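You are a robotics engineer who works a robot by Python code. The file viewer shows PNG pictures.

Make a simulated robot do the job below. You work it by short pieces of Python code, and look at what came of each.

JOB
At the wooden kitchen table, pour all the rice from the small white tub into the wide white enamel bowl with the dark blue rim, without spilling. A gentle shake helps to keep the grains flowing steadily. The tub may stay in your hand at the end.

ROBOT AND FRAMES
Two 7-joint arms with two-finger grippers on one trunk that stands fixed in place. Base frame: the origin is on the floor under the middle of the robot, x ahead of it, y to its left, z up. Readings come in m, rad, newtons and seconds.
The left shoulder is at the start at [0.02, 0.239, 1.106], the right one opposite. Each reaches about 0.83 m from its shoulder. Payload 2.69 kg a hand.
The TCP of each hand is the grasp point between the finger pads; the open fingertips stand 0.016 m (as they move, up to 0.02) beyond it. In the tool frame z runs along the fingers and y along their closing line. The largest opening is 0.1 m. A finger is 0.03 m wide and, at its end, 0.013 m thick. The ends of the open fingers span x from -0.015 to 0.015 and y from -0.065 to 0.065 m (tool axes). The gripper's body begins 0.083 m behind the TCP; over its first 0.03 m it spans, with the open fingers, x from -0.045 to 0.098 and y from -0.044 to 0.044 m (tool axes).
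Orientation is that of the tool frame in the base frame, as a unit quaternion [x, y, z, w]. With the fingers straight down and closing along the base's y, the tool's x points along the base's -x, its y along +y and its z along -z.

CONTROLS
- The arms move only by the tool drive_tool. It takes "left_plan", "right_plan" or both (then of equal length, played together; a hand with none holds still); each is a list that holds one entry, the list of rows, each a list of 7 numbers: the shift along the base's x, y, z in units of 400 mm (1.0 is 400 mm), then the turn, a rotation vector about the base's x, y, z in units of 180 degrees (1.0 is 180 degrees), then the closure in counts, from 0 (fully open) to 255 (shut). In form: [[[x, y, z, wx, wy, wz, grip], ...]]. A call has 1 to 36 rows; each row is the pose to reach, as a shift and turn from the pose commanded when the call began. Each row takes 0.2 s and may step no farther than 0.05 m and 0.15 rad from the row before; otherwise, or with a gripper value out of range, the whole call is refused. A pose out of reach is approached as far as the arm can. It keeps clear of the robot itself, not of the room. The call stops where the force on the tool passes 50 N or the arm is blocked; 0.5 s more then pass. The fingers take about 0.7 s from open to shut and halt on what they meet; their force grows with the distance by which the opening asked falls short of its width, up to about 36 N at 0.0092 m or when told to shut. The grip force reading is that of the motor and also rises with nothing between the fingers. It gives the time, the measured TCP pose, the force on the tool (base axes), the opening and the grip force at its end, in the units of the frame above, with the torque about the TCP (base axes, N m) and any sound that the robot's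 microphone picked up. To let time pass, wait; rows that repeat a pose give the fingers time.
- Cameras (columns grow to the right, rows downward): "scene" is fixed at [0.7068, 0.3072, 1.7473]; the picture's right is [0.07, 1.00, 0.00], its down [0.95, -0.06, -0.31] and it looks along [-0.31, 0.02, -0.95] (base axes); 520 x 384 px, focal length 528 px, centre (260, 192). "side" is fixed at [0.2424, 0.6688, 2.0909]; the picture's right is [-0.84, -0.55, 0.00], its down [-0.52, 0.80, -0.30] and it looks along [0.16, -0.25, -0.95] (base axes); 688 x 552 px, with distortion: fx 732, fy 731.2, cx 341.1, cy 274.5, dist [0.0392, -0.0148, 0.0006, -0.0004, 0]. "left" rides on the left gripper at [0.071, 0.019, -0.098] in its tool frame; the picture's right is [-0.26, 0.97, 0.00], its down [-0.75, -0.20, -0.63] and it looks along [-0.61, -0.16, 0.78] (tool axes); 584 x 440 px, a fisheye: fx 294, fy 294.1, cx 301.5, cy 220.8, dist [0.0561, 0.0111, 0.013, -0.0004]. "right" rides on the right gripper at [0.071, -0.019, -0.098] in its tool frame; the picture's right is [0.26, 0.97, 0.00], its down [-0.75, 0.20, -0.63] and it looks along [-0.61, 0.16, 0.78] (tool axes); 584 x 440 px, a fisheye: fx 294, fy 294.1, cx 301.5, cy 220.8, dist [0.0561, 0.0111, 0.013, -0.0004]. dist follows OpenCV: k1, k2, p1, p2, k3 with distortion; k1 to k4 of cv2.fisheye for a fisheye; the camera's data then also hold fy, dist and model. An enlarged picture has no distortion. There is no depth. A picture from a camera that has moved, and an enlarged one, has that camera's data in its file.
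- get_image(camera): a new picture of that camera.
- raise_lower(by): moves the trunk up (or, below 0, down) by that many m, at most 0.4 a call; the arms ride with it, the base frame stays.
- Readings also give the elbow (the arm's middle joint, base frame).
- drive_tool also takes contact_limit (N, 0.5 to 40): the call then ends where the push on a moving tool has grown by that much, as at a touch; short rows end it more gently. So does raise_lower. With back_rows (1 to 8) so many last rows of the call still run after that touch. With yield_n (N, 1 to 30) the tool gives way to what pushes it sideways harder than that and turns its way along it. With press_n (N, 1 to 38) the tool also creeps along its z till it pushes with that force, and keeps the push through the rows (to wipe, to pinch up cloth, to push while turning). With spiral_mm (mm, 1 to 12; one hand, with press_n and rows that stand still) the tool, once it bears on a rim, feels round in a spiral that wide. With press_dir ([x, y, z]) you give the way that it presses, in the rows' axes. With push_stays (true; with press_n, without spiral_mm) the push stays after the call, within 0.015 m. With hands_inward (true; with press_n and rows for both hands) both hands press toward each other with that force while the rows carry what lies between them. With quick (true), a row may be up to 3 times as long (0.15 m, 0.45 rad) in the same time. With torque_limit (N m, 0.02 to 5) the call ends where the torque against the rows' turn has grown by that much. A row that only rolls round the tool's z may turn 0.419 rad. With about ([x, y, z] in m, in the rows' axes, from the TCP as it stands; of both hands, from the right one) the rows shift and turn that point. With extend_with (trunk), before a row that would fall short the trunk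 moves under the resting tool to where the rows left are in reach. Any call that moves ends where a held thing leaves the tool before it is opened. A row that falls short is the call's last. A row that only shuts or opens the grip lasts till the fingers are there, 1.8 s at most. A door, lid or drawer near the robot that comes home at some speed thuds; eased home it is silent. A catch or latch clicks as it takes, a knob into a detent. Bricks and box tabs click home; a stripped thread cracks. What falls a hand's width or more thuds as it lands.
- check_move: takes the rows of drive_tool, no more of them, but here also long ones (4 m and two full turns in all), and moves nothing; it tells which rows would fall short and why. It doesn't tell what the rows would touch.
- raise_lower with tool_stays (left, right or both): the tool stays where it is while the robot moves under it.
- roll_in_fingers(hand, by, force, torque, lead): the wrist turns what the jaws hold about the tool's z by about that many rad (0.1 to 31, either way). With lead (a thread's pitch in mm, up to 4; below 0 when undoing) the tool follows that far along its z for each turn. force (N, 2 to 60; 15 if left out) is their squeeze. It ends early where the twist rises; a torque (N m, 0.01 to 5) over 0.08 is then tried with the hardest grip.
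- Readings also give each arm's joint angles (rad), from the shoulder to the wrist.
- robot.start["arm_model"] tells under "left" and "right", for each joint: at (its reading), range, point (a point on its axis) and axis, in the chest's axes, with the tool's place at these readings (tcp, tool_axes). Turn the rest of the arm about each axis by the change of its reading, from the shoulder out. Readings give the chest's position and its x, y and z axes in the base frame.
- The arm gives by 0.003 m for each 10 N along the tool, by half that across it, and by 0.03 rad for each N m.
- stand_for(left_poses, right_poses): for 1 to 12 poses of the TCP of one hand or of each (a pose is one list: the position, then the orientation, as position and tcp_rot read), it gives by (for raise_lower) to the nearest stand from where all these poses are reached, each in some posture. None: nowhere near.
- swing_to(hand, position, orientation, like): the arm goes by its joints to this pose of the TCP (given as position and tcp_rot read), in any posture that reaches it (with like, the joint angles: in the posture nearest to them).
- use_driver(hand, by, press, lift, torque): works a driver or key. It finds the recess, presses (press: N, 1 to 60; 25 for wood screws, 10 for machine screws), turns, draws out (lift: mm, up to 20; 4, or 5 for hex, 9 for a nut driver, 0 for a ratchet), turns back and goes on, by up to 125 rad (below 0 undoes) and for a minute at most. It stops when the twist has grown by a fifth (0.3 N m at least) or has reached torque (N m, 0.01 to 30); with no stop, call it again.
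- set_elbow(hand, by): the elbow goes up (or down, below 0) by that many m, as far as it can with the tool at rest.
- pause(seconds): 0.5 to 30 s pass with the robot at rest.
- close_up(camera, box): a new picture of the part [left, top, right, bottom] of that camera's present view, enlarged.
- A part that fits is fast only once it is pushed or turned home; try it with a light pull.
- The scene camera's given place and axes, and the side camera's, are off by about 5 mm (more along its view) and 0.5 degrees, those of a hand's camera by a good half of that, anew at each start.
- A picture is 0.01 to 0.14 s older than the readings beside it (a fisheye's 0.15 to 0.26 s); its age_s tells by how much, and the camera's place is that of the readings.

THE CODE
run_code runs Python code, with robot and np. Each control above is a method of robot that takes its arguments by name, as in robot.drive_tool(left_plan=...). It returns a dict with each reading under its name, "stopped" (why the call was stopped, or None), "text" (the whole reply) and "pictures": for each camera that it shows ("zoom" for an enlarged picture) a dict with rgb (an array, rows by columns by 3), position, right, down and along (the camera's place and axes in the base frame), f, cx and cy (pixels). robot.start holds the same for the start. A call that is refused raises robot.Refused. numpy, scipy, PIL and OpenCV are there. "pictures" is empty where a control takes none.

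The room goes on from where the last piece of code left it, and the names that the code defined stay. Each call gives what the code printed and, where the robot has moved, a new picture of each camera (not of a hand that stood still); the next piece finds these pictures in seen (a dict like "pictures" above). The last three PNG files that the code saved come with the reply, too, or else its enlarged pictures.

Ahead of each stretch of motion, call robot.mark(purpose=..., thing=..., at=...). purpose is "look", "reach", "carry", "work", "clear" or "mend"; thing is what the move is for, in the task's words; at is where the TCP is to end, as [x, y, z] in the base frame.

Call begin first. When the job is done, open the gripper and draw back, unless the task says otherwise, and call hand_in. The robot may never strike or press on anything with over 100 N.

Request:
begin()

```text
The code runs in /workdir/runs/start0.
clock: 0.0
left_position: [0.349, 0.4902, 1.1483]
left_tcp_rot: [0.001, 1.0, -0.002, -0.012]
left_force: [-0.4, 0.3, 0.4]
left_ft_torque: [0.02, -0.01, -0.01]
left_gripper_width: 0.1
left_finger_force: 0.0
left_joint angles: [3.0, 0.215, -0.592, 1.604, -0.101, -1.307, -0.592]
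left_elbow: [0.0892, 0.3216, 1.4093]
right_position: [0.3592, 0.0639, 1.132]
right_tcp_rot: [-0.001, 1.0, -0.001, -0.001]
right_force: [0.8, 1.2, -0.4]
right_ft_torque: [0.01, 0.0, -0.01]
right_gripper_width: 0.0999
right_finger_force: 0.0
right_joint angles: [2.21, 0.054, 1.578, 1.48, 2.187, 1.662, -1.684]
right_elbow: [0.2806, -0.2246, 1.298]
trunk travel left (down, up): [-0.332, 0.358]
chest position: [0.0182, 0.0004, 1.1046]
chest axes: [[0.9999, 0.0003, -0.0172], [-0.0003, 1.0, -0.0001], [0.0172, 0.0001, 0.9999]]
at 0 s; pictures: scene, right, left, side
```

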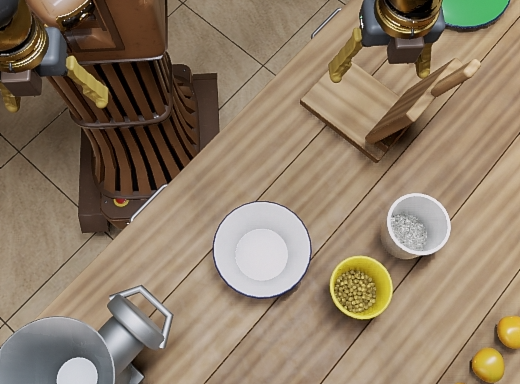

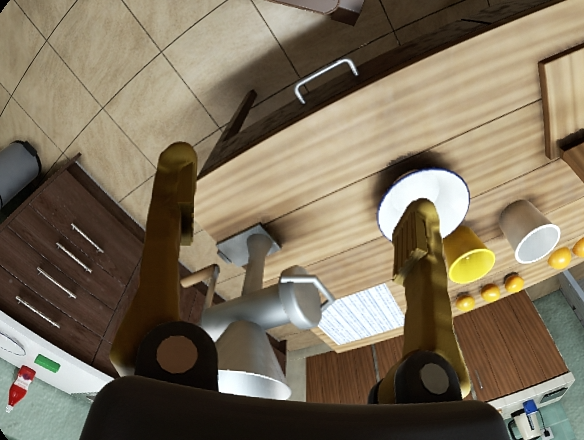

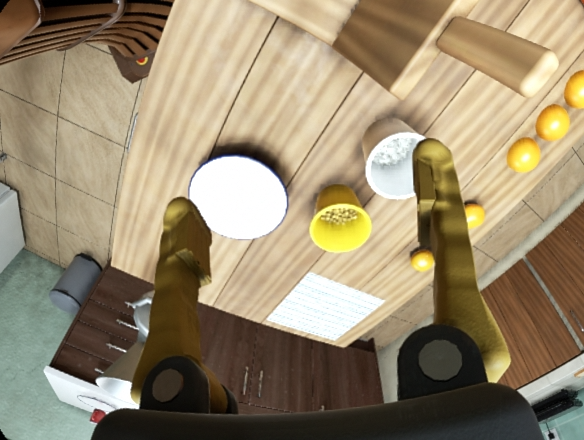

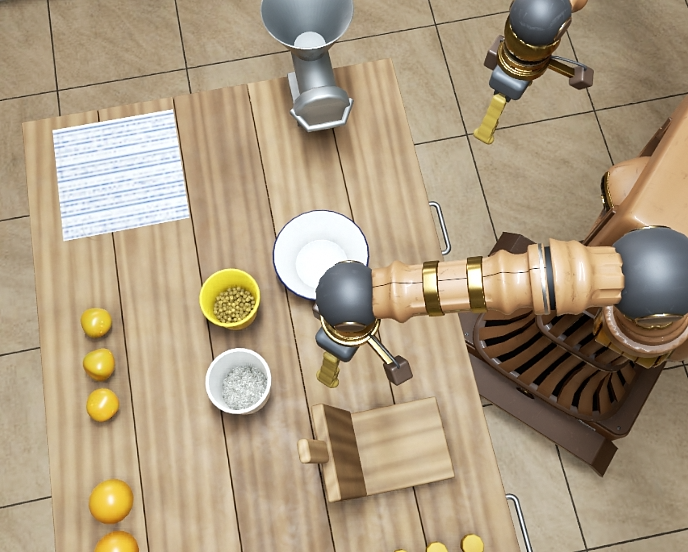

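```python
import json
from PIL import Image
print(robot.start.keys())
print(robot.start['arm_model'])
for k,p in robot.start['pictures'].items():
    print(k,{a:b for a,b in p.items() if a!='rgb'})
z1=robot.close_up(camera='scene',box=[360,175,470,285])
z2=robot.close_up(camera='side',box=[185,325,295,435])
z3=robot.close_up(camera='left',box=[340,95,460,215])
for i,z in enumerate([z1,z2,z3]):
    print({a:b for a,b in z['pictures']['zoom'].items() if a!='rgb'}, z['pictures']['zoom']['rgb'].shape)
    Image.fromarray(z['pictures']['zoom']['rgb']).save(f'z{i}.png')
```

```text
dict_keys(['stopped', 'text', 'clock', 'left_position', 'left_tcp_rot', 'left_force', 'left_ft_torque', 'left_gripper_width', 'left_finger_force', 'left_joint angles', 'left_elbow', 'right_position', 'right_tcp_rot', 'right_force', 'right_ft_torque', 'right_gripper_width', 'right_finger_force', 'right_joint angles', 'right_elbow', 'trunk travel left (down, up)', 'chest position', 'chest axes', 'pictures', 'arm_model'])
{'left': {'at': [3.00074, 0.21485, -0.59149, 1.60343, -0.1014, -1.30778, -0.59079], 'range': [[-1.15192, 2.96706], [-0.40143, 2.56563], [-2.56563, 2.56563], [0.03491, 2.51327], [-2.86234, 2.86234], [-2.00713, 2.00713], [-3.00197, 3.00197]], 'point': [[0.001, 0.1697, 0.0005], [0.001, 0.2387, 0.0005], [0.0126, 0.2593, 0.0942], [0.0637, 0.3235, 0.3065], [0.1447, 0.3816, 0.311], [0.3076, 0.4904, 0.2601], [0.3082, 0.4902, 0.2051]], 'axis': [[0.0, -1.0, -0.0001], [-0.9924, 0.0, 0.1234], [-0.1205, -0.2131, -0.9696], [-0.5752, 0.811, -0.1067], [-0.8047, -0.5376, 0.2518], [0.5574, -0.8302, 0.0088], [-0.0119, 0.0026, 0.9999]], 'slides': [False, False, False, False, False, False, False], 'tcp': [0.31, 0.4898, 0.0551], 'tool_axes': [[-0.9999, -0.0005, -0.0119], [-0.0004, 1.0, -0.0026], [0.0119,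 -0.0026, -0.9999]]}, 'right': {'at': [2.20889, 0.05411, 1.57778, 1.48074, 2.18637, 1.6619, -1.68477], 'range': [[-1.15192, 2.96706], [-0.40143, 2.56563], [-2.56563, 2.56563], [0.03491, 2.51327], [-2.86234, 2.86234], [-2.00713, 2.00713], [-3.00197, 3.00197]], 'point': [[0.001, -0.1699, 0.0004], [0.001, -0.2389, 0.0004], [0.0775, -0.2441, 0.0593], [0.2573, -0.2268, 0.1978], [0.291, -0.1368, 0.2244], [0.3132, 0.0635, 0.2433], [0.3151, 0.0634, 0.1883]], 'axis': [[0.0, -1.0, -0.0001], [0.6094, 0.0001, -0.7929], [0.7917, -0.0541, 0.6085], [-0.6097, -0.007, 0.7926], [0.1096, 0.9896, 0.0931], [-0.993, 0.1132, -0.0343], [0.0343, -0.0018, -0.9994]], 'slides': [False, False, False, False, False, False, False], 'tcp': [0.3202, 0.0631, 0.0384], 'tool_axes': [[-0.9994, -0.0006, -0.0343], [-0.0005, 1.0, -0.0018], [0.0343, -0.0018, -0.9994]]}}
scene {'position': array([0.7068, 0.3072, 1.7473]), 'right': array([0.0654, 0.9979, 0.    ]), 'down': array([ 0.9479, -0.0622, -0.3123]), 'along': array([-0.3116,  0.0204, -0.95  ]), 'f': 527.5, 'cx': 260.0, 'cy': 192.0, 'age_s': 0.124}
right {'position': array([0.2877, 0.0424, 1.2297]), 'right': array([-0.2586,  0.966 , -0.0017]), 'down': array([0.7512, 0.2021, 0.6284]), 'along': array([ 0.6074,  0.1611, -0.7779]), 'f': 294.0, 'cx': 301.5, 'cy': 220.8, 'fy': 294.1, 'dist': array([ 0.0561,  0.0111,  0.013 , -0.0004]), 'model': 'fisheye', 'age_s': 0.172}
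left {'position': array([0.2826, 0.5081, 1.2485]), 'right': array([ 0.2569,  0.9664, -0.0084]), 'down': array([ 0.7644, -0.1979,  0.6136]), 'along': array([ 0.5913, -0.1641, -0.7896]), 'f': 294.0, 'cx': 301.5, 'cy': 220.8, 'fy': 294.1, 'dist': array([ 0.0561,  0.0111,  0.013 , -0.0004]), 'model': 'fisheye', 'age_s': 0.185}
side {'position': array([0.2424, 0.6688, 2.0909]), 'right': array([-0.8365, -0.5479,  0.    ]), 'down': array([-0.5227,  0.798 , -0.3   ]), 'along': array([ 0.1644, -0.251 , -0.9539]), 'f': 732.0, 'cx': 341.1, 'cy': 274.5, 'fy': 731.2, 'dist': array([ 0.0392, -0.0148,  0.0006, -0.0004,  0.    ]), 'model': 'radial', 'age_s': 0.096}
{'position': array([0.7068, 0.3072, 1.7473]), 'right': array([0.0654, 0.9979, 0.    ]), 'down': array([ 0.9479, -0.0622, -0.3123]), 'along': array([-0.3116,  0.0204, -0.95  ]), 'f': 1841.5, 'cx': -281.1, 'cy': 59.3, 'age_s': 0.124} (384, 520, 3)
{'position': array([0.2424, 0.6688, 2.0909]), 'right': array([-0.8365, -0.5479,  0.    ]), 'down': array([-0.5227,  0.798 , -0.3   ]), 'along': array([ 0.1644, -0.251 , -0.9539]), 'f': 3650.1, 'cx': 847.0, 'cy': -251.6, 'age_s': 0.096} (548, 688, 3)
{'position': array([0.2826, 0.5081, 1.2485]), 'right': array([ 0.2569,  0.9664, -0.0084]), 'down': array([ 0.7644, -0.1979,  0.6136]), 'along': array([ 0.5913, -0.1641, -0.7896]), 'f': 1198.1, 'cx': -158.1, 'cy': 598.0, 'age_s': 0.185} (584, 584, 3)
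at 0 s; pictures: z0.png, z1.png, z2.png
```

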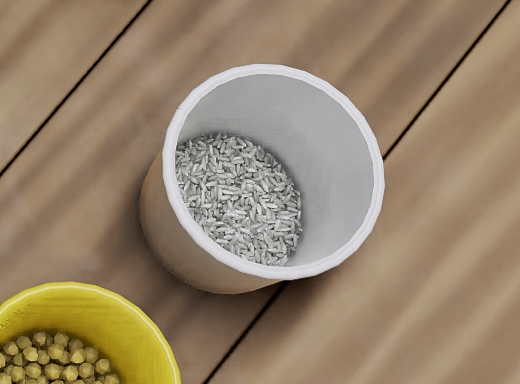

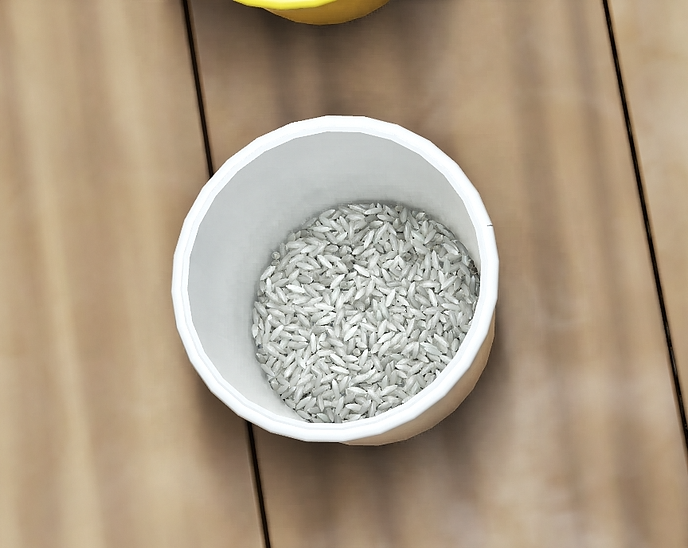

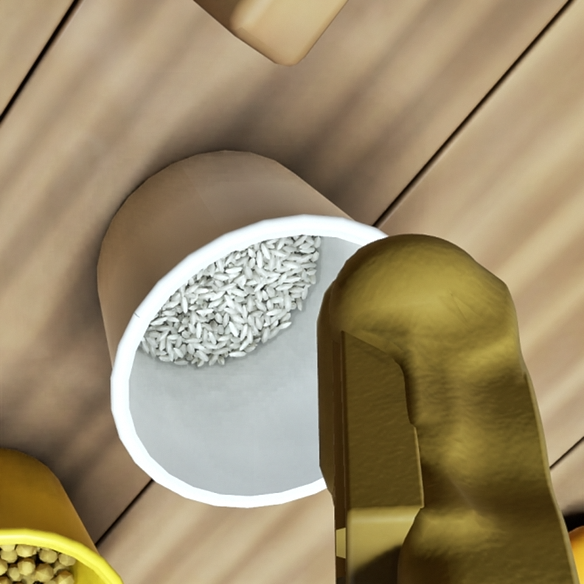

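```python
import cv2
from scipy.spatial.transform import Rotation as R
from scipy.optimize import least_squares
P0=robot.start['pictures']
def proj(c,X):
    X=np.atleast_2d(np.array(X,float))
    d=X-c['position']
    x=d@c['right'];y=d@c['down'];z=d@c['along']
    f=c['f'];fy=c.get('fy',f)
    m=c.get('model')
    if m=='fisheye':
        r=np.hypot(x,y);th=np.arctan2(r,z);k=c['dist']
        td=th*(1+k[0]*th**2+k[1]*th**4+k[2]*th**6+k[3]*th**8)
        a=td*x/np.maximum(r,1e-9);b=td*y/np.maximum(r,1e-9)
    else:
        a=x/z;b=y/z
        if m=='radial':
            k=c['dist'];r2=a*a+b*b;s=1+k[0]*r2+k[1]*r2**2+k[4]*r2**3
            a,b=a*s+2*k[2]*a*b+k[3]*(r2+2*a*a), b*s+k[2]*(r2+2*b*b)+2*k[3]*a*b
    return np.stack([c['cx']+f*a,c['cy']+fy*b],1)
def ray(c,uv):
    f=c['f'];fy=c.get('fy',f);m=c.get('model')
    K=np.array([[f,0,c['cx']],[0,fy,c['cy']],[0,0,1.]])
    p=np.array(uv,float).reshape(1,1,2)
    if m=='fisheye': a,b=cv2.fisheye.undistortPoints(p,K,np.array(c['dist'],float)).ravel()
    elif m=='radial': a,b=cv2.undistortPoints(p,K,np.array(c['dist'],float)).ravel()
    else: a,b=(uv[0]-c['cx'])/f,(uv[1]-c['cy'])/fy
    d=a*c['right']+b*c['down']+c['along']
    return d/np.linalg.norm(d)
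def onz(c,uv,z):
    d=ray(c,uv);t=(z-c['position'][2])/d[2]
    return c['position']+t*d
def tri(obs):
    A=np.zeros((3,3));b=np.zeros(3)
    for c,uv in obs:
        d=ray(c,uv);M=np.eye(3)-np.outer(d,d);A+=M;b+=M@c['position']
    X=np.linalg.solve(A,b)
    return X,[np.linalg.norm(np.cross(X-c['position'],ray(c,uv))) for c,uv in obs]
def zoom(cam,box,name=None):
    z=robot.close_up(camera=cam,box=box)['pictures']['zoom']
    if name: Image.fromarray(z['rgb']).save(name+'.png')
    return z
Zs,Zd,Zl=[z['pictures']['zoom'] for z in (z1,z2,z3)]
Zr=zoom('right',[480,185,580,275],'a')
Bs=zoom('scene',[200,190,330,305],'b')
Bd=zoom('side',[260,195,390,315],'c')
Bl=zoom('left',[175,135,305,255])
Br=zoom('right',[365,145,485,255])
```

```text
at 0 s; pictures: a.png, b.png, c.png
```

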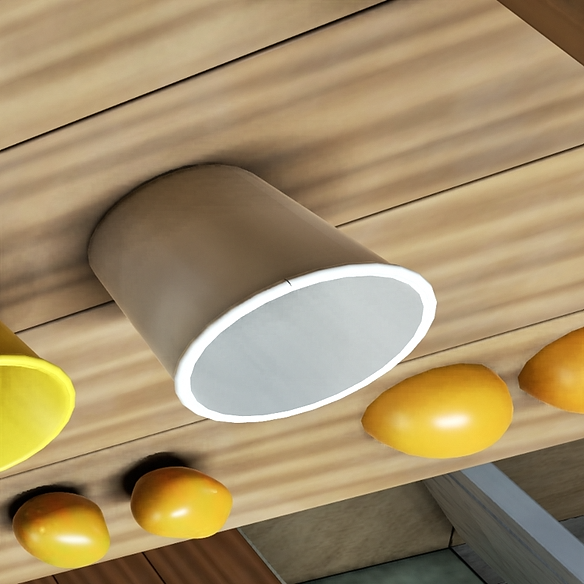

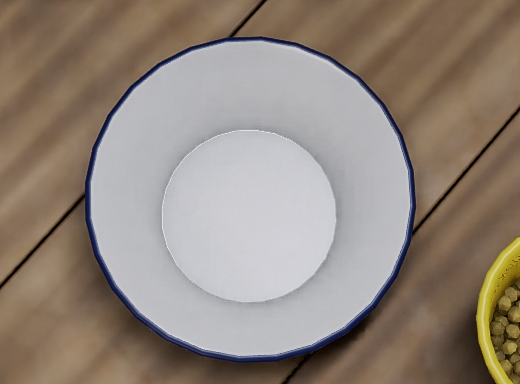

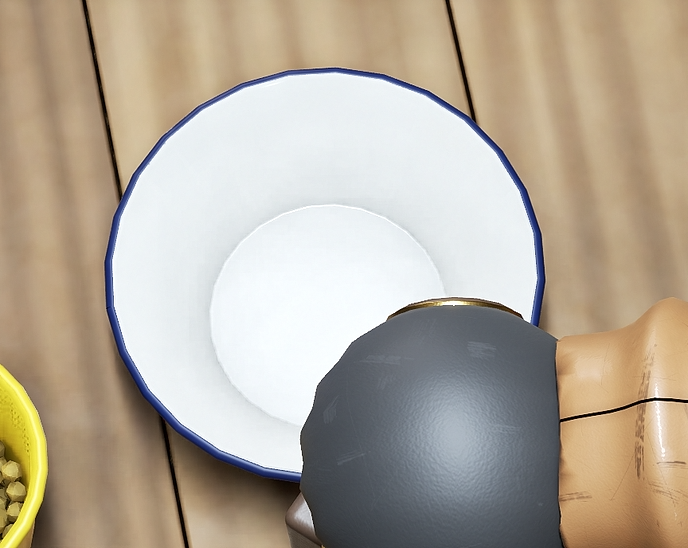

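```python
Image.fromarray(Bl['rgb']).save('a.png');Image.fromarray(Br['rgb']).save('b.png')
def fitcirc(obs,x0,fixz=None):
    def res(p):
        r=[]
        z=p[2] if fixz is None else fixz
        for c,pts in obs:
            for uv in pts:
                X=onz(c,uv,z); r.append(np.hypot(X[0]-p[0],X[1]-p[1])-p[3])
        return np.array(r)
    s=least_squares(res,x0)
    return s.x.round(4),np.abs(s.fun).max().round(4)
tubrim=[(Zs,[(163,160),(260,64),(384,175),(275,280),(178,108),(345,95),(200,247),(354,252)]),
(Zd,[(172,285),(335,115),(498,280),(330,442),(210,180),(450,157),(222,403),(462,376)]),
(Zl,[(110,388),(305,214),(250,509),(170,268),(136,463),(360,223)]),
(Zr,[(175,383),(436,300),(290,280),(240,422),(350,394),(365,263),(220,319)])]
print(fitcirc(tubrim,[.55,.55,.9,.05]))
for z in (0.82,0.85,0.88,.91):
    print(z,[fitcirc([o],[.55,.55,.9,.05],z)[0][[0,1,3]].tolist() for o in tubrim])
print('seam',tri([(Zd,(490,225)),(Zl,(137,314)),(Zr,(288,283))]))
```

```text
(array([0.4968, 0.5944, 0.8786, 0.0541]), np.float64(0.0066))
0.82 [[0.4818, 0.6107, 0.0577], [0.505, 0.594, 0.0571], [0.5377, 0.6122, 0.0636], [0.5326, 0.6856, 0.0637]]
0.85 [[0.4891, 0.6009, 0.0559], [0.4988, 0.5958, 0.0558], [0.5199, 0.6049, 0.0592], [0.5146, 0.6385, 0.059]]
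0.88 [[0.4964, 0.591, 0.054], [0.4926, 0.5975, 0.0544], [0.502, 0.5976, 0.0547], [0.4967, 0.5914, 0.0543]]
0.91 [[0.5037, 0.5812, 0.0521], [0.4864, 0.5993, 0.0531], [0.4841, 0.5903, 0.0503], [0.4788, 0.5443, 0.0497]]
seam (array([0.46468809, 0.5546555 , 0.87839355]), [np.float64(0.004927403717949698), np.float64(0.004441022664636773), np.float64(0.0019217220685873772)])
at 0 s; pictures: a.png, b.png
```

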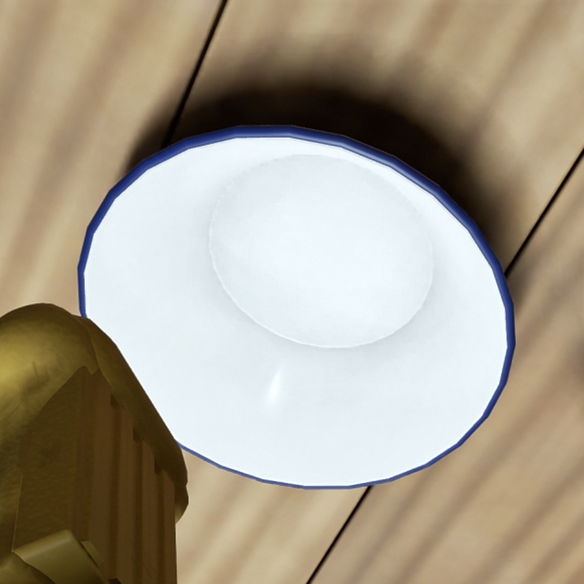

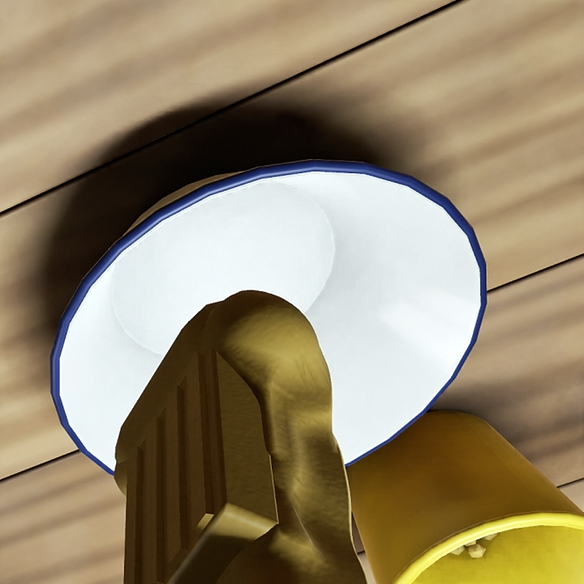

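```python
bowlrim=[(Bs,[(85,205),(250,37),(415,200),(255,362),(130,87),(365,82),(135,320),(370,314)]),
(Bd,[(105,275),(330,68),(545,265),(165,133),(478,122),(165,420),(280,480)]),
(Bl,[(78,275),(275,125),(515,335),(330,489),(140,163),(440,185),(465,445),(220,469)]),
(Br,[(50,375),(320,159),(487,280),(130,232),(440,195),(430,412),(80,449),(220,180)])]
print('bowl',fitcirc(bowlrim,[.5,.3,.85,.08]))
for z in (0.82,0.835,0.85):
    print(z,[fitcirc([o],[.5,.3,.85,.08],z)[0][[0,1,3]].tolist() for o in bowlrim])
bowlbot=[(Bs,[(162,215),(248,129),(336,215),(250,302)]),(Bd,[(211,315),(330,204),(440,280),(260,408)]),(Bl,[(209,235),(310,154),(433,265),(335,348)]),(Br,[(335,235),(113,295),(150,350),(295,187)])]
print('bowlbot',fitcirc(bowlbot,[.5,.3,.8,.05]))
tubbot=[(Zs,[(140,205),(160,260),(215,293),(185,282)]),(Zl,[(98,260),(125,200),(170,163),(225,150)]),(Zr,[(88,250),(110,208),(160,175),(215,163)]),(Zd,[(380,445),(430,428),(470,390)])]
print('tubbot',fitcirc(tubbot,[.5,.6,.8,.04]))
for z in (0.76,0.77,0.78,0.79):
    print(z,[fitcirc([o],[.5,.6,.8,.04],z)[0][[0,1,3]].tolist() for o in tubbot])
Ss=zoom('scene',[290,35,500,190],'c')
Sd=zoom('side',[280,375,470,525],'d')
Sl=zoom('left',[320,0,584,130],'e')
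```

```text
bowl (array([0.5152, 0.3262, 0.8415, 0.0867]), np.float64(0.0067))
0.82 [[0.5089, 0.3237, 0.0888], [0.5135, 0.3223, 0.0887], [0.5325, 0.3203, 0.0917], [0.5276, 0.3401, 0.0911]]
0.835 [[0.5121, 0.3234, 0.0873], [0.5103, 0.3264, 0.0877], [0.5237, 0.3269, 0.0884], [0.5188, 0.3292, 0.0877]]
0.85 [[0.5153, 0.3231, 0.0859], [0.5071, 0.3305, 0.0866], [0.515, 0.3335, 0.0852], [0.51, 0.3183, 0.0844]]
bowlbot (array([0.5146, 0.3266, 0.7882, 0.0481]), np.float64(0.0048))
tubbot (array([0.4983, 0.5981, 0.7802, 0.0449]), np.float64(0.0055))
0.76 [[0.4891, 0.5995, 0.046], [0.5115, 0.6017, 0.0451], [0.5064, 0.6189, 0.0445], [0.4962, 0.5975, 0.0437]]
0.77 [[0.4913, 0.5966, 0.0455], [0.5069, 0.5998, 0.0442], [0.5018, 0.6067, 0.0435], [0.4943, 0.598, 0.0434]]
0.78 [[0.4935, 0.5936, 0.0451], [0.5022, 0.5979, 0.0432], [0.4971, 0.5944, 0.0426], [0.4924, 0.5986, 0.043]]
0.79 [[0.4957, 0.5907, 0.0446], [0.4975, 0.5959, 0.0423], [0.4925, 0.5821, 0.0416], [0.4905, 0.5991, 0.0427]]
at 0 s; pictures: c.png, d.png, e.png
```

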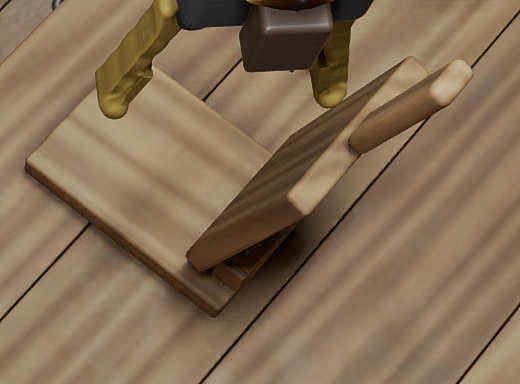

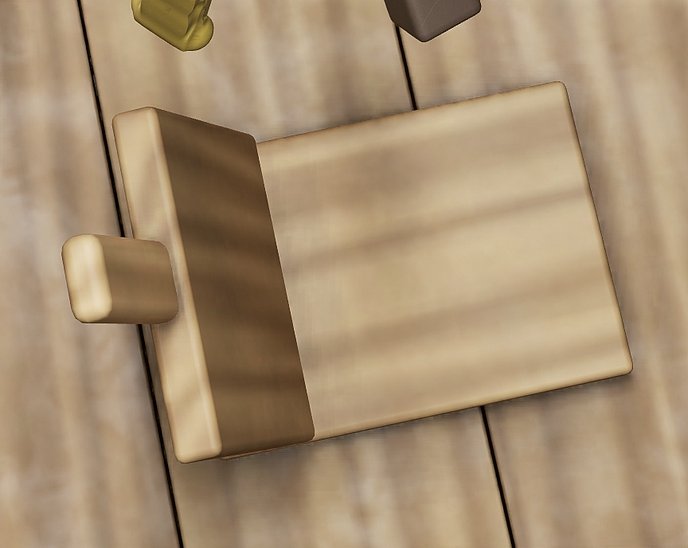

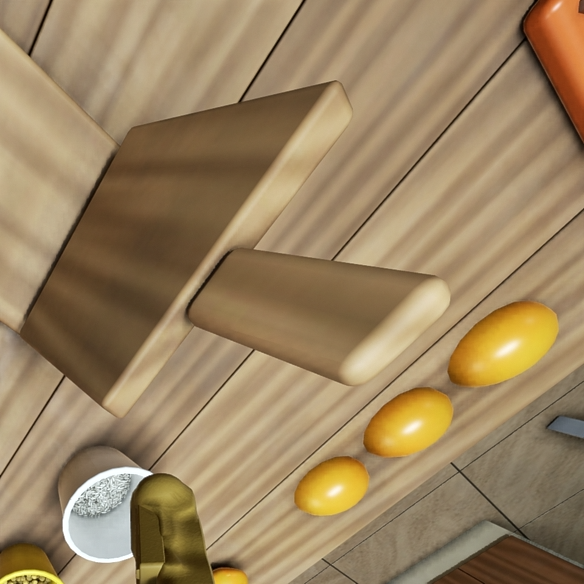

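```python
pts={}
pts['handle_top']=tri([(Ss,(450,82)),(Sd,(87,278)),(Sl,(397,330))])
pts['lid_top_near(-y)']=tri([(Ss,(298,205)),(Sd,(133,114)),(Sl,(113,408))])
pts['lid_top_far']=tri([(Ss,(415,63)),(Sd,(198,456)),(Sl,(343,98))])
pts['lid_bot_near']=tri([(Ss,(188,256)),(Sd,(254,136)),(Sl,(22,330))])
pts['base_c1']=tri([(Ss,(26,162)),(Sd,(563,84))])
for k,v in pts.items(): print(k,v[0].round(4),np.round(v[1],4))
print('base c2',onz(Sd,(632,372),0.795),'base c3',onz(Ss,(215,312),0.79))
# yellow tub
yr=[(P0['scene'],[(330,287),(361,255),(392,287),(361,319)]),(P0['side'],[(200,298),(230,268),(260,298),(230,329)]),(P0['left'],[(309,229),(340,203),(372,227),(340,252)])]
print('yellow',fitcirc(yr,[.6,.5,.86,.05]))
for nm,uv in dict(o1=(96,322),o2=(99,364),o3=(102,404),o4=(111,501)).items(): print(nm,onz(P0['side'],uv,0.81).round(3))
for nm,uv in dict(t1=(392,58),t2=(23,122),t3=(520,551),t4=(57,551),cloth=(190,218)).items(): print(nm,onz(P0['side'],uv,0.78).round(3))
print('grinder',tri([(P0['scene'],(140,287)),(P0['side'],(345,123))]),tri([(P0['scene'],(77,375)),(P0['side'],(310,42))]))
```

```text
handle_top [0.3251 0.6367 1.0912] [0.0032 0.0041 0.0041]
lid_top_near(-y) [0.3535 0.5695 0.9975] [0.0027 0.0041 0.0042]
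lid_top_far [0.2567 0.6656 0.9952] [0.0051 0.0038 0.0055]
lid_bot_near [0.3162 0.5346 0.8384] [0.0025 0.004  0.0052]
base_c1 [0.2018 0.4238 0.7861] [0.0011 0.0011]
base c2 [0.10582493 0.5243899  0.795     ] base c3 [0.34414857 0.55903617 0.79      ]
yellow (array([0.5935, 0.4862, 0.8732, 0.0526]), np.float64(0.0069))
o1 [0.781 0.647 0.81 ]
o2 [0.729 0.703 0.81 ]
o3 [0.68  0.755 0.81 ]
o4 [0.566 0.871 0.81 ]
t1 [ 0.637 -0.126  0.78 ]
t2 [1.173 0.404 0.78 ]
t3 [-0.046  0.565  0.78 ]
t4 [0.599 0.986 0.78 ]
cloth [0.773 0.388 0.78 ]
grinder (array([0.58398871, 0.13540595, 0.95505183]), [np.float64(0.0003370228959724138), np.float64(0.0003370228959723233)]) (array([0.70265922, 0.06443304, 1.00982974]), [np.float64(0.0007621820324774419), np.float64(0.0007621820324774149)])
at 0 s; pictures: none, as the robot has not moved
```

```python
Zr2=zoom('right',[495,192,567,270],'a')
Zl2=zoom('left',[355,110,445,205],'b')
print({a:b for a,b in Zr2.items() if a!='rgb'})
def silh(c,ctr,pts):
    for uv in pts:
        d=ray(c,uv);o=c['position']
        t=((np.array(ctr)-o[:2])@d[:2])/(d[:2]@d[:2]);X=o+t*d
        print(uv,'r',np.linalg.norm(X[:2]-ctr).round(4),'z',X[2].round(4))
cr=fitcirc([tubrim[3]],[.55,.55,.9,.05],0.8786)[0];print(cr)
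silh(Zr,cr[:2],[(92,268),(130,320),(172,375),(258,177),(320,217),(385,260)])
```

```text
{'position': array([0.2877, 0.0424, 1.2297]), 'right': array([-0.2586,  0.966 , -0.0017]), 'down': array([0.7512, 0.2021, 0.6284]), 'along': array([ 0.6074,  0.1611, -0.7779]), 'f': 1387.6, 'cx': -1036.7, 'cy': 229.2, 'age_s': 0.172}
[0.4976 0.5936 0.9    0.0545]
(92, 268) r 0.0425 z 0.7784
(130, 320) r 0.0461 z 0.8205
(172, 375) r 0.049 z 0.8608
(258, 177) r 0.0446 z 0.7863
(320, 217) r 0.0476 z 0.8255
(385, 260) r 0.05 z 0.8624
at 0 s; pictures: a.png, b.png
```

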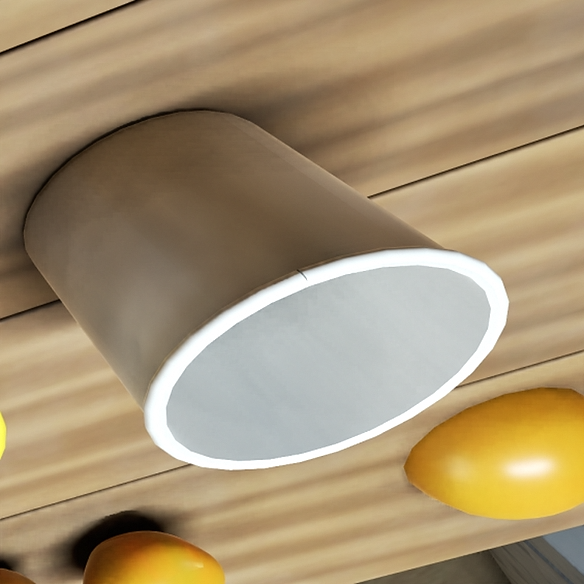

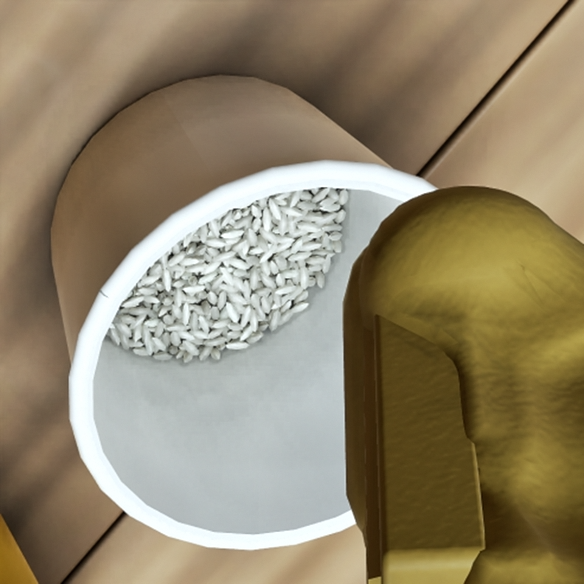

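```python
Fs=zoom('scene',[315,0,455,100],'a')
Fr=zoom('scene',[0,30,125,125],'b')
Fd=zoom('side',[455,40,605,160],'c')
```

```text
at 0 s; pictures: a.png, b.png, c.png
```

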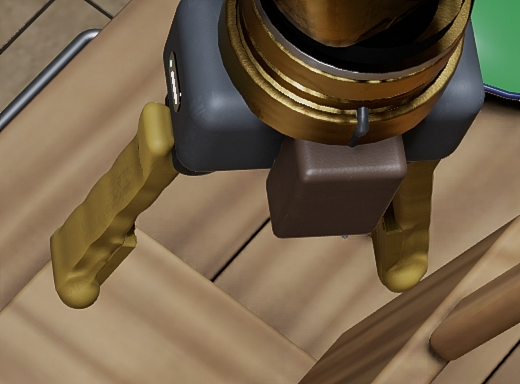

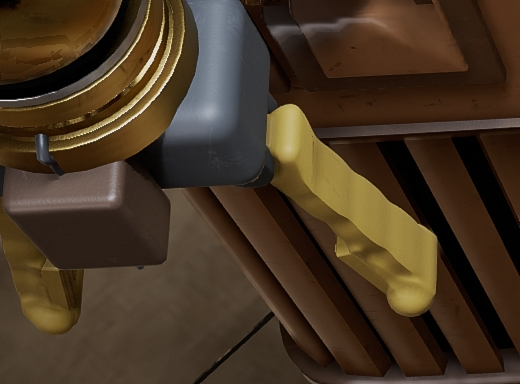

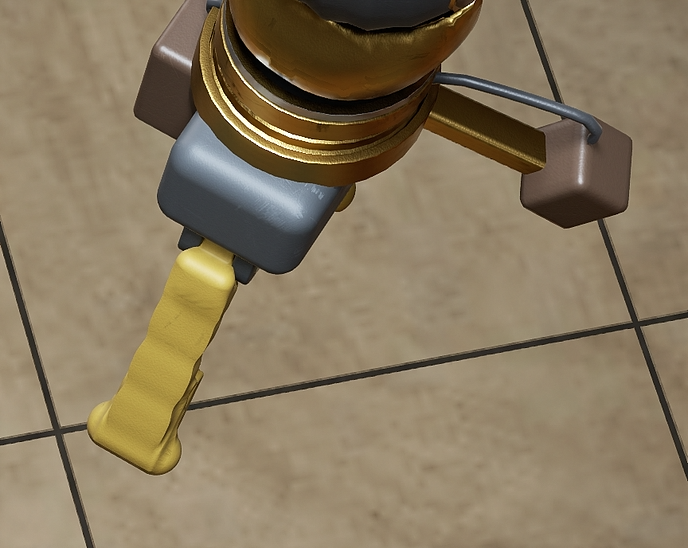

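```python
Fl1=zoom('left',[110,185,270,420],'a')
Fl2=zoom('left',[380,125,520,380],'b')
Fr2=zoom('right',[360,185,490,410],'c')
```

```text
at 0 s; pictures: a.png, b.png, c.png
```

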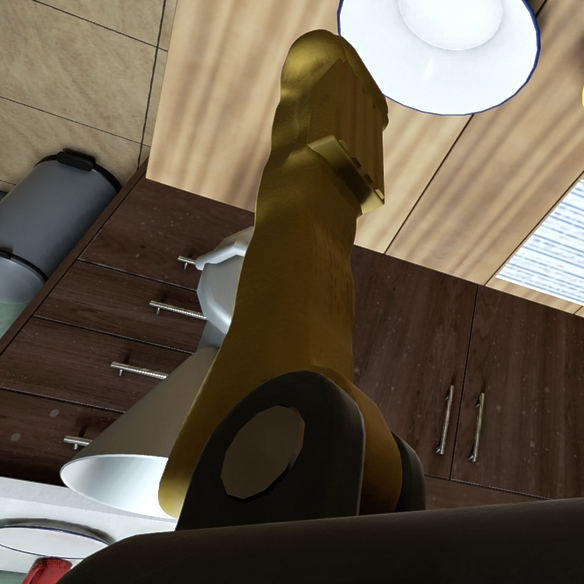

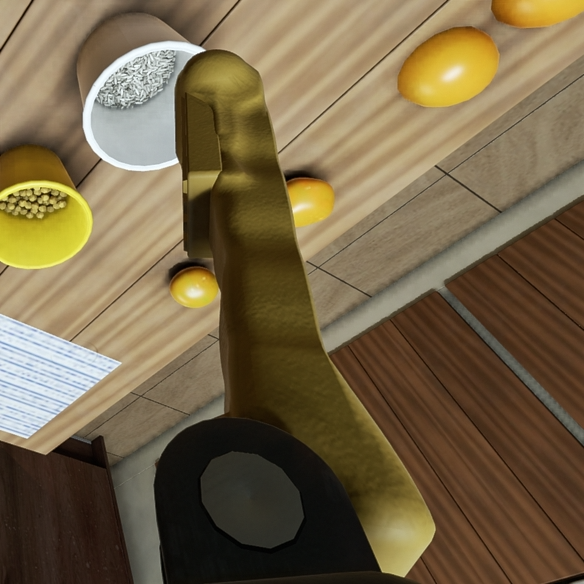

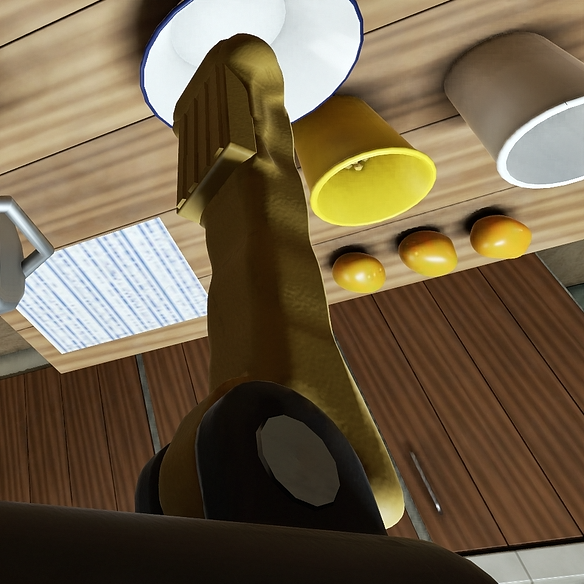

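```python
def toolcam(c,pos,quat):
    Rm=R.from_quat(quat).as_matrix()
    d=dict(c);d['position']=Rm.T@(c['position']-np.array(pos))
    for k in('right','down','along'): d[k]=Rm.T@c[k]
    return d
lp,lq=robot.start['left_position'],robot.start['left_tcp_rot']
def rect(cs,xp,s=5000):
    ys=np.arange(-0.08,0.08,1/s);zs=np.arange(0.03,-0.1,-1/s)
    Y,Z=np.meshgrid(ys,zs);X=np.stack([np.full(Y.size,xp),Y.ravel(),Z.ravel()],1)
    out=np.zeros(Y.shape+(3,),np.uint8)
    for c in cs:
        uv=proj(c,X).reshape(Y.shape+(2,)).astype(np.float32)
        im=cv2.remap(c['rgb'],uv[...,0],uv[...,1],cv2.INTER_LINEAR)
        m=(uv[...,0]>0)&(uv[...,0]<c['rgb'].shape[1]-1)&(uv[...,1]>0)&(uv[...,1]<c['rgb'].shape[0]-1)
        out[m]=im[m]
    out=(255*(out/255.)**0.6).astype(np.uint8)
    for y in np.arange(-0.08,0.081,0.01):
        u=int(round((y+0.08)*s));cv2.line(out,(u,0),(u,out.shape[0]),(255,0,0) if abs(abs(y)-0.05)<1e-6 or abs(y)<1e-6 else (120,120,255),1)
    for z in np.arange(-0.1,0.031,0.01):
        v=int(round((0.03-z)*s));cv2.line(out,(0,v),(out.shape[1],v),(255,0,0) if abs(z)<1e-6 else (120,120,255),1)
    return out
cs=[toolcam(c,lp,lq) for c in (P0['left'],Fl1,Fl2)]
print(cs[0]['position'])
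Image.fromarray(rect(cs,0.012)).save('a.png')
```

```text
[ 0.06882144  0.01736708 -0.09864788]
at 0 s; pictures: a.png
```

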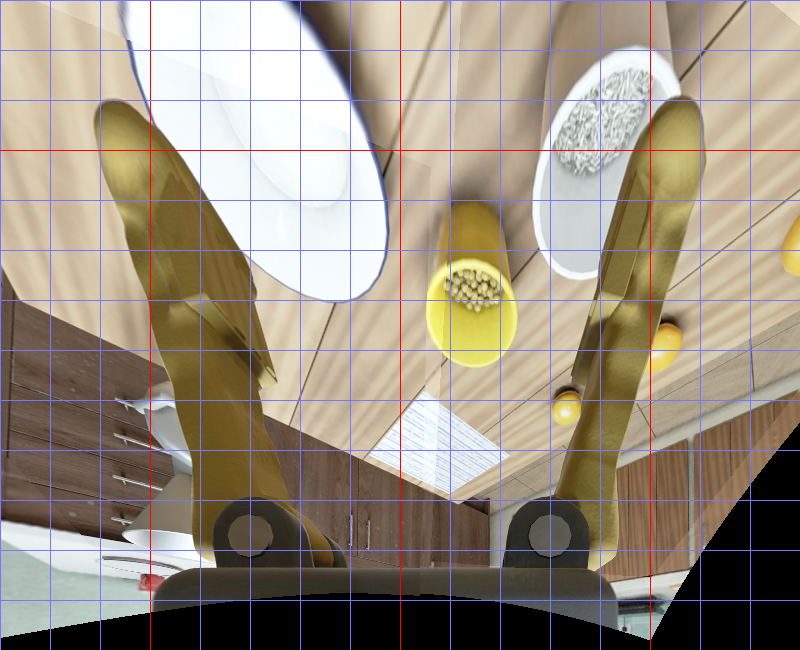

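```python
AM=robot.start['arm_model']['left']
q0=np.array(AM['at']);QR=np.array(AM['range']);PT=np.array(AM['point']);AX=np.array(AM['axis']);AX/=np.linalg.norm(AX,axis=1)[:,None]
CP=np.array(robot.start['chest position']);CA=np.array(robot.start['chest axes']).T
def fk(q,full=False):
    Rm=CA.copy();t=CP.copy();ps=[];axs=[]
    for i in range(7):
        ps.append(Rm@PT[i]+t);axs.append(Rm@AX[i])
        Ri=R.from_rotvec(AX[i]*(q[i]-q0[i])).as_matrix()
        t=t+Rm@(PT[i]-Ri@PT[i]);Rm=Rm@Ri
    p=Rm@np.array(AM['tcp'])+t;Rt=Rm@np.array(AM['tool_axes']).T
    return (p,Rt,np.array(ps),np.array(axs)) if full else (p,Rt)
p,Rt,ps,axs=fk(q0,True);print(p,R.from_matrix(Rt).as_quat(),ps.round(3))
def Rtool(head,pitch):
    h=np.radians(head);p=np.radians(pitch)
    z=np.array([np.cos(h)*np.cos(p),np.sin(h)*np.cos(p),-np.sin(p)])
    y=np.array([np.sin(h),-np.cos(h),0]);x=np.cross(y,z)
    return R.from_matrix(np.stack([x,y,z],1))
# hand geometry from the fixed cameras (right hand, same build)
rp,rq=np.array(robot.start['right_position']),R.from_quat(robot.start['right_tcp_rot'])
Hd=zoom('side',[460,0,610,150],'a')
Hl=zoom('side',[295,245,445,400],'b')
def draw(c,X,col=(255,0,0),im=None):
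    im=c['rgb'].copy() if im is None else im
    for u,v in proj(c,X):
        if abs(u)<5000 and abs(v)<5000: cv2.circle(im,(int(round(u)),int(round(v))),1,col,-1)
    return im
def boxpts(lo,hi,n=12):
    out=[]
    for a in range(3):
        b,c_=[i for i in range(3) if i!=a]
        for vb in(lo[b],hi[b]):
            for vc in(lo[c_],hi[c_]):
                for t in np.linspace(lo[a],hi[a],n):
                    x=[0,0,0];x[a]=t;x[b]=vb;x[c_]=vc;out.append(x)
    return np.array(out)
def ring(r,z,n=48):
    a=np.linspace(0,2*np.pi,n,endpoint=False);return np.stack([r*np.cos(a),r*np.sin(a),np.full(n,z)],1)
def overlay(c,pos,rot):
    im=None
    for X,col in [(boxpts([-.022,-.044,-.125],[.022,.044,-.083]),(255,0,0)),(boxpts([-.045,-.018,-.135],[-.025,.018,-.09]),(0,255,0)),(ring(.04,-.14),(0,255,255)),(boxpts([.065,.005,-.125],[.098,.04,-.088]),(255,0,255)),(ring(.035,-.205),(255,255,255))]:
        im=draw(c,rot.apply(X)+pos,col,im)
    return im
Image.fromarray(overlay(Hd,rp,rq)).save('a.png')
Image.fromarray(overlay(Hl,np.array(lp),R.from_quat(lq))).save('b.png')
Image.fromarray(overlay(Fs,np.array(lp),R.from_quat(lq))).save('c.png')
```

```text
[0.32896978 0.49029851 1.15431351] [-3.86456626e-04  9.99995508e-01 -1.34726178e-03 -2.64948623e-03] [[0.019 0.17  1.105]
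 [0.019 0.239 1.105]
 [0.032 0.26  1.199]
 [0.087 0.324 1.41 ]
 [0.168 0.382 1.413]
 [0.33  0.491 1.359]
 [0.33  0.491 1.304]]
at 0 s; pictures: a.png, b.png, c.png
```

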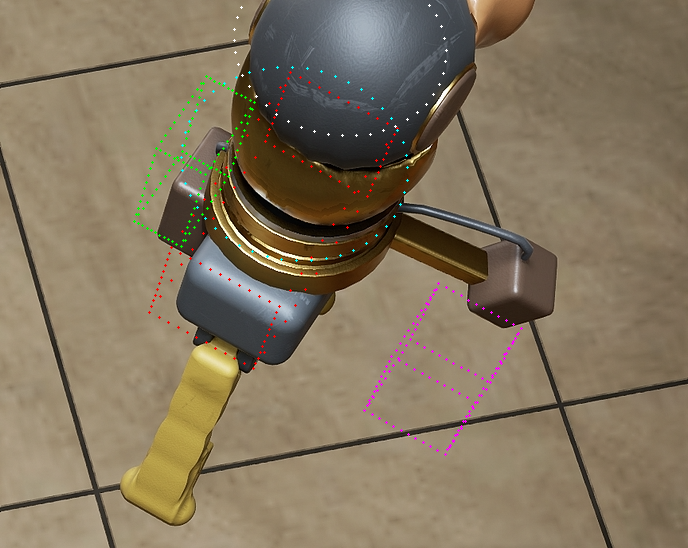

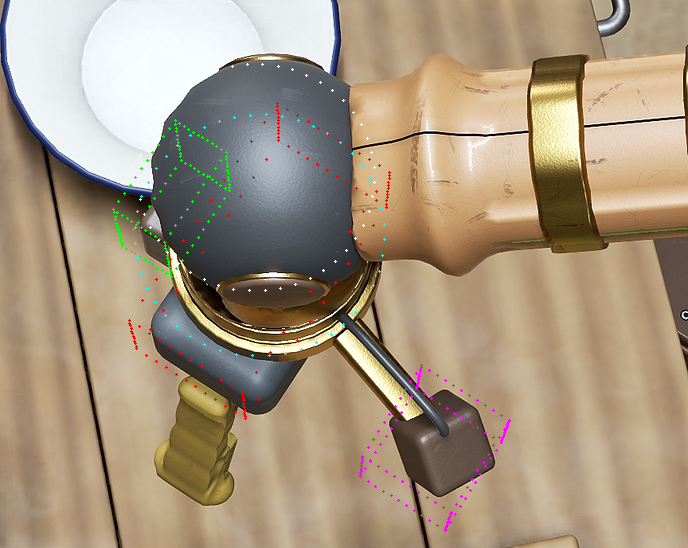

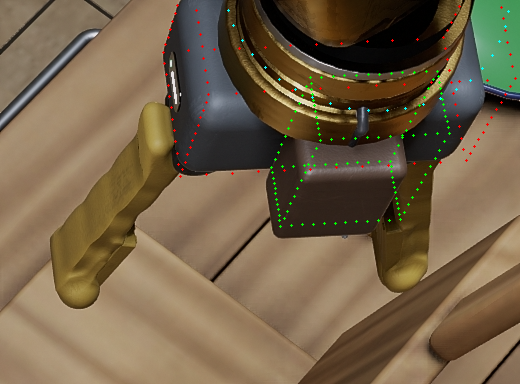

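```python
T2=R.from_rotvec([0,0.0172,0])
print('model tilted again',T2.apply(p),(T2*R.from_matrix(Rt)).as_quat())
E=zoom('side',[300,150,688,460])
im=E['rgb'].copy()
for X,col in [(ps,(255,0,0)),(T2.apply(ps),(0,255,0))]:
    for u,v in proj(E,X): cv2.circle(im,(int(u),int(v)),4,col,-1)
Image.fromarray(im).save('a.png')
# table points seen by several cameras
print('corner near-right',tri([(P0['side'],(392,58)),(P0['left'],(111,264))]))
print('corner far-right',tri([(P0['side'],(23,122)),(P0['left'],(345,347)),(P0['right'],(338,353))]))
print('cloth a',tri([(P0['side'],(190,218)),(P0['left'],(311,272)),(P0['right'],(388,283))]))
print('cloth b',tri([(P0['side'],(53,130)),(P0['left'],(336,338)),(P0['right'],(338,346))]))
print('cloth c',tri([(P0['side'],(64,240)),(P0['left'],(385,301))]))
```

```text
model tilted again [0.34877433 0.49029851 1.14848477] [-3.98028643e-04  9.99935743e-01 -1.34388848e-03 -1.12492436e-02]
corner near-right (array([ 0.64253655, -0.12246242,  0.77959376]), [np.float64(0.0062571783822538704), np.float64(0.006257178382253889)])
corner far-right (array([1.17374736, 0.4089207 , 0.77943375]), [np.float64(0.004929101383125218), np.float64(0.006496097957913544), np.float64(0.003269401525068971)])
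cloth a (array([0.77241409, 0.39177005, 0.78675731]), [np.float64(0.0032599596067314127), np.float64(0.006120329613795111), np.float64(0.0037388485396106412)])
cloth b (array([1.11555578, 0.38899393, 0.7778536 ]), [np.float64(0.004597112257952822), np.float64(0.006250054035120545), np.float64(0.0027405874359710935)])
cloth c (array([0.93867916, 0.55612553, 0.79145345]), [np.float64(0.0011272902313560448), np.float64(0.0011272902313556367)])
at 0 s; pictures: a.png
```

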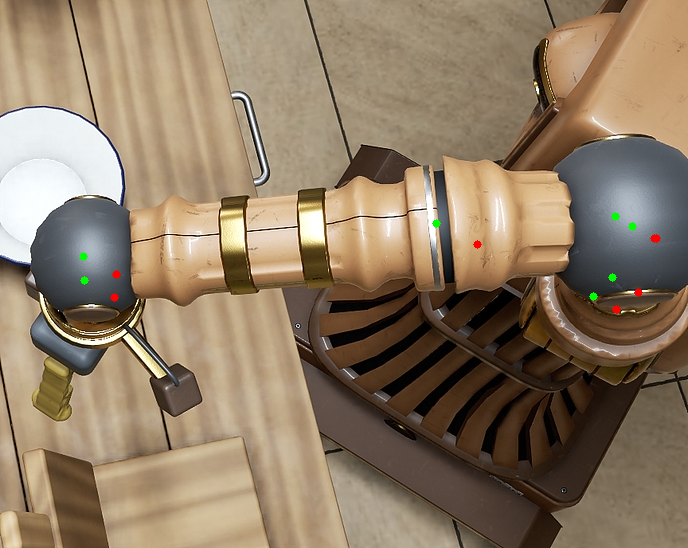

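```python
CP=T2.apply(np.array(robot.start['chest position']));CA=T2.as_matrix()@np.array(robot.start['chest axes']).T
TZ=0.780;TUB=np.array([0.497,0.595,TZ]);BOWL=np.array([0.5152,0.3262,0.8415]);YEL=np.array([0.5935,0.4862,0.873])
TH=0.0985;TR=0.054
def rows_from(p0,r0,poses,grips):
    if np.isscalar(grips): grips=[grips]*len(poses)
    return [[*map(float,(np.array(p)-p0)/0.4),*map(float,(r*r0.inv()).as_rotvec()/np.pi),float(g)] for (p,r),g in zip(poses,grips)]
def ik(q,p,r,it=40,avoid=0.0):
    q=q.copy()
    for k in range(it):
        pp,Rt,ps,axs=fk(q,True)
        e=np.r_[p-pp,(r*R.from_matrix(Rt).inv()).as_rotvec()]
        if np.linalg.norm(e)<1e-5 and k>0: break
        J=np.vstack([np.cross(axs,pp-ps).T,axs.T])
        free=np.ones(7,bool)
        for _ in range(3):
            Jf=J*free
            Ji=Jf.T@np.linalg.inv(Jf@Jf.T+1e-5*np.eye(6));dq=Ji@e
            if k==0 and avoid:
                u=(q-QR.mean(1))/(QR[:,1]-QR[:,0])*2
                dq+=(np.eye(7)-Ji@Jf)@(-avoid*u**3*free)
            bad=((q+dq>QR[:,1])&(dq>0))|((q+dq<QR[:,0])&(dq<0))
            if not (bad&free).any(): break
            free&=~bad
        q+=dq*min(1,0.3/np.abs(dq).max())
    return q,np.linalg.norm(e)
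def Rz(d): return R.from_euler('z',d,degrees=True)
def pourpose(rg,pg,tub,head_g,lip_rel,lipdir,theta,lip):
    # lip_rel: azimuth of the lip from the grasp heading; lipdir: azimuth of pouring; lip: place of the lip
    a=np.radians(head_g+lip_rel);d=np.array([np.cos(a),np.sin(a),0])
    L0=tub+d*0.0514+[0,0,TH]
    Q=Rz(lipdir-(head_g+lip_rel))*R.from_rotvec(np.cross([0,0,1],d)*np.radians(theta))
    return np.array(lip)+Q.apply(pg-L0),Q*rg
p0=np.array(lp);r0=R.from_quat(lq)
def cand(turn,lip_rel,lipdir,H=57,pit=18):
    rg=Rtool(H,pit);pg=TUB+[0,0,0.028];hd=np.array([np.cos(np.radians(H)),np.sin(np.radians(H)),0])
    pre=pg-0.09*hd+[0,0,0.03]
    poses=[]
    for s in np.linspace(0,1,11)[1:]:
        poses.append((p0+(pre-p0)*s,Rtool(180+(H+turn-180)*min(1,s*1.2),90+(pit-90)*s**2)))
    poses+=[(pg,rg),(pg+[0,0,0.1],rg)]
    a=np.radians(H+lip_rel);L0=TUB+np.array([np.cos(a),np.sin(a),0])*0.0514+[0,0,TH+0.1]
    b=np.radians(lipdir);L1=BOWL-0.02*np.array([np.cos(b),np.sin(b),0])
    for s in (.25,.5,.75,1): poses.append(pourpose(rg,pg,TUB,H,lip_rel,H+lip_rel+(lipdir-H-lip_rel)*s,0,L0+(L1+[0,0,.135]-L0)*s))
    for th in range(15,136,15): poses.append(pourpose(rg,pg,TUB,H,lip_rel,lipdir,th,L1+[0,0,0.03+0.1*max(0,np.cos(np.radians(th)))]))
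    return poses
for nm,args in dict(A=(0,-70,-40),B=(360,-70,-40),C=(0,70,70)).items():
    poses=cand(*args);q=q0.copy();print(nm)
    for i,(p,r) in enumerate(poses):
        q,e=ik(q,p,r,avoid=0.3)
        if i in(4,9,10,15,18,21,24): print(i,q.round(2),round(e,4),fk(q,True)[2][3].round(3))
    try: print(robot.check_move(left_plan=[rows_from(p0,r0,poses,0)])['text'])
    except robot.Refused as ex: print('ref',ex)
```

```text
A
4 [ 2.69  0.28 -0.41  1.77 -0.5  -0.83 -1.44] 0.0 [0.2   0.34  1.366]
9 [ 1.68 -0.36 -0.74  2.01  0.69  0.76 -2.35] 0.0 [0.347 0.144 1.112]
10 [ 1.56 -0.14 -0.82  1.65  0.67  0.65 -2.43] 0.0 [0.36  0.216 1.077]
15 [ 2.1  -0.39 -0.36  2.37  0.41  1.21 -2.55] 0.0 [0.315 0.126 1.228]
18 [ 1.93 -0.4  -0.87  2.3  -0.    0.84 -2.81] 0.1196 [0.332 0.135 1.191]
21 [ 1.54 -0.4  -1.15  1.4  -0.38 -0.23 -2.81] 0.2057 [0.345 0.139 1.076]
24 [ 2.11 -0.4  -0.07  1.77 -1.41 -1.34 -2.74] 0.0 [0.311 0.116 1.227]
left hand would fall short: row 18, 19, 20, 21, 22, 23, 24, 25 (row 18: the arm would meet the robot's body; short by 0.012 m and 0.262 rad; another posture of the arm reaches the last pose; with extend_with the robot looks for a place from which the rows are in reach)
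B
4 [ 2.48  0.13 -0.96  1.75  0.93 -1.09  1.06] 0.0 [0.251 0.305 1.34 ]
code12:25: RuntimeWarning: divide by zero encountered in scalar divide
  q+=dq*min(1,0.3/np.abs(dq).max())
9 [ 2.49  0.14 -0.77  2.    1.96 -0.55  1.03] 0.8775 [0.25  0.305 1.34 ]
10 [ 2.49  0.14 -0.77  1.8   1.96 -0.55  1.03] 0.8567 [0.25  0.305 1.34 ]
15 [ 2.79  0.14 -0.65  1.75  1.96 -0.25  1.21] 0.3719 [0.173 0.302 1.392]
18 [ 2.59  0.14 -0.62  1.75  1.96  0.05  0.82] 0.3728 [0.228 0.301 1.359]
21 [ 2.58  0.14 -0.9   1.75  1.96 -0.05 -0.02] 0.462 [0.227 0.307 1.359]
24 [ 2.87  0.14 -0.9   1.75  1.96 -0.05 -1.  ] 0.7335 [0.146 0.307 1.402]
left hand would fall short: row 18, 19, 20, 21, 22, 23, 24, 25 (row 18: the arm would meet the robot's body; short by 0.012 m and 0.262 rad; another posture of the arm reaches the last pose; with extend_with the robot looks for a place from which the rows are in reach)
C
4 [ 2.69  0.28 -0.41  1.77 -0.5  -0.83 -1.44] 0.0 [0.2   0.34  1.366]
9 [ 1.68 -0.36 -0.74  2.01  0.69  0.76 -2.35] 0.0 [0.347 0.144 1.112]
10 [ 1.56 -0.14 -0.82  1.65  0.67  0.65 -2.43] 0.0 [0.36  0.216 1.077]
15 [ 2.15 -0.32 -0.25  2.36  0.    1.44 -2.74] 0.0 [0.314 0.146 1.246]
18 [ 2.4   0.04 -0.17  2.39 -0.52  1.15 -2.22] 0.0 [0.281 0.256 1.317]
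21 [ 2.36  0.54 -0.13  2.18 -1.16  0.97 -1.51] 0.0 [0.255 0.409 1.274]
24 [ 2.29  0.82 -0.08  1.9  -1.63  1.14 -0.54] 0.0 [0.223 0.477 1.222]
left hand would fall short: row 16, 17, 18, 19, 20, 21, 22, 23, 24 (row 16: joint 5 at its end (1 is at the shoulder); short by 0.003 m and 0.157 rad; another posture of the arm reaches the last pose; with extend_with the robot looks for a place from which the rows are in reach)
at 0 s; pictures: scene, side
```

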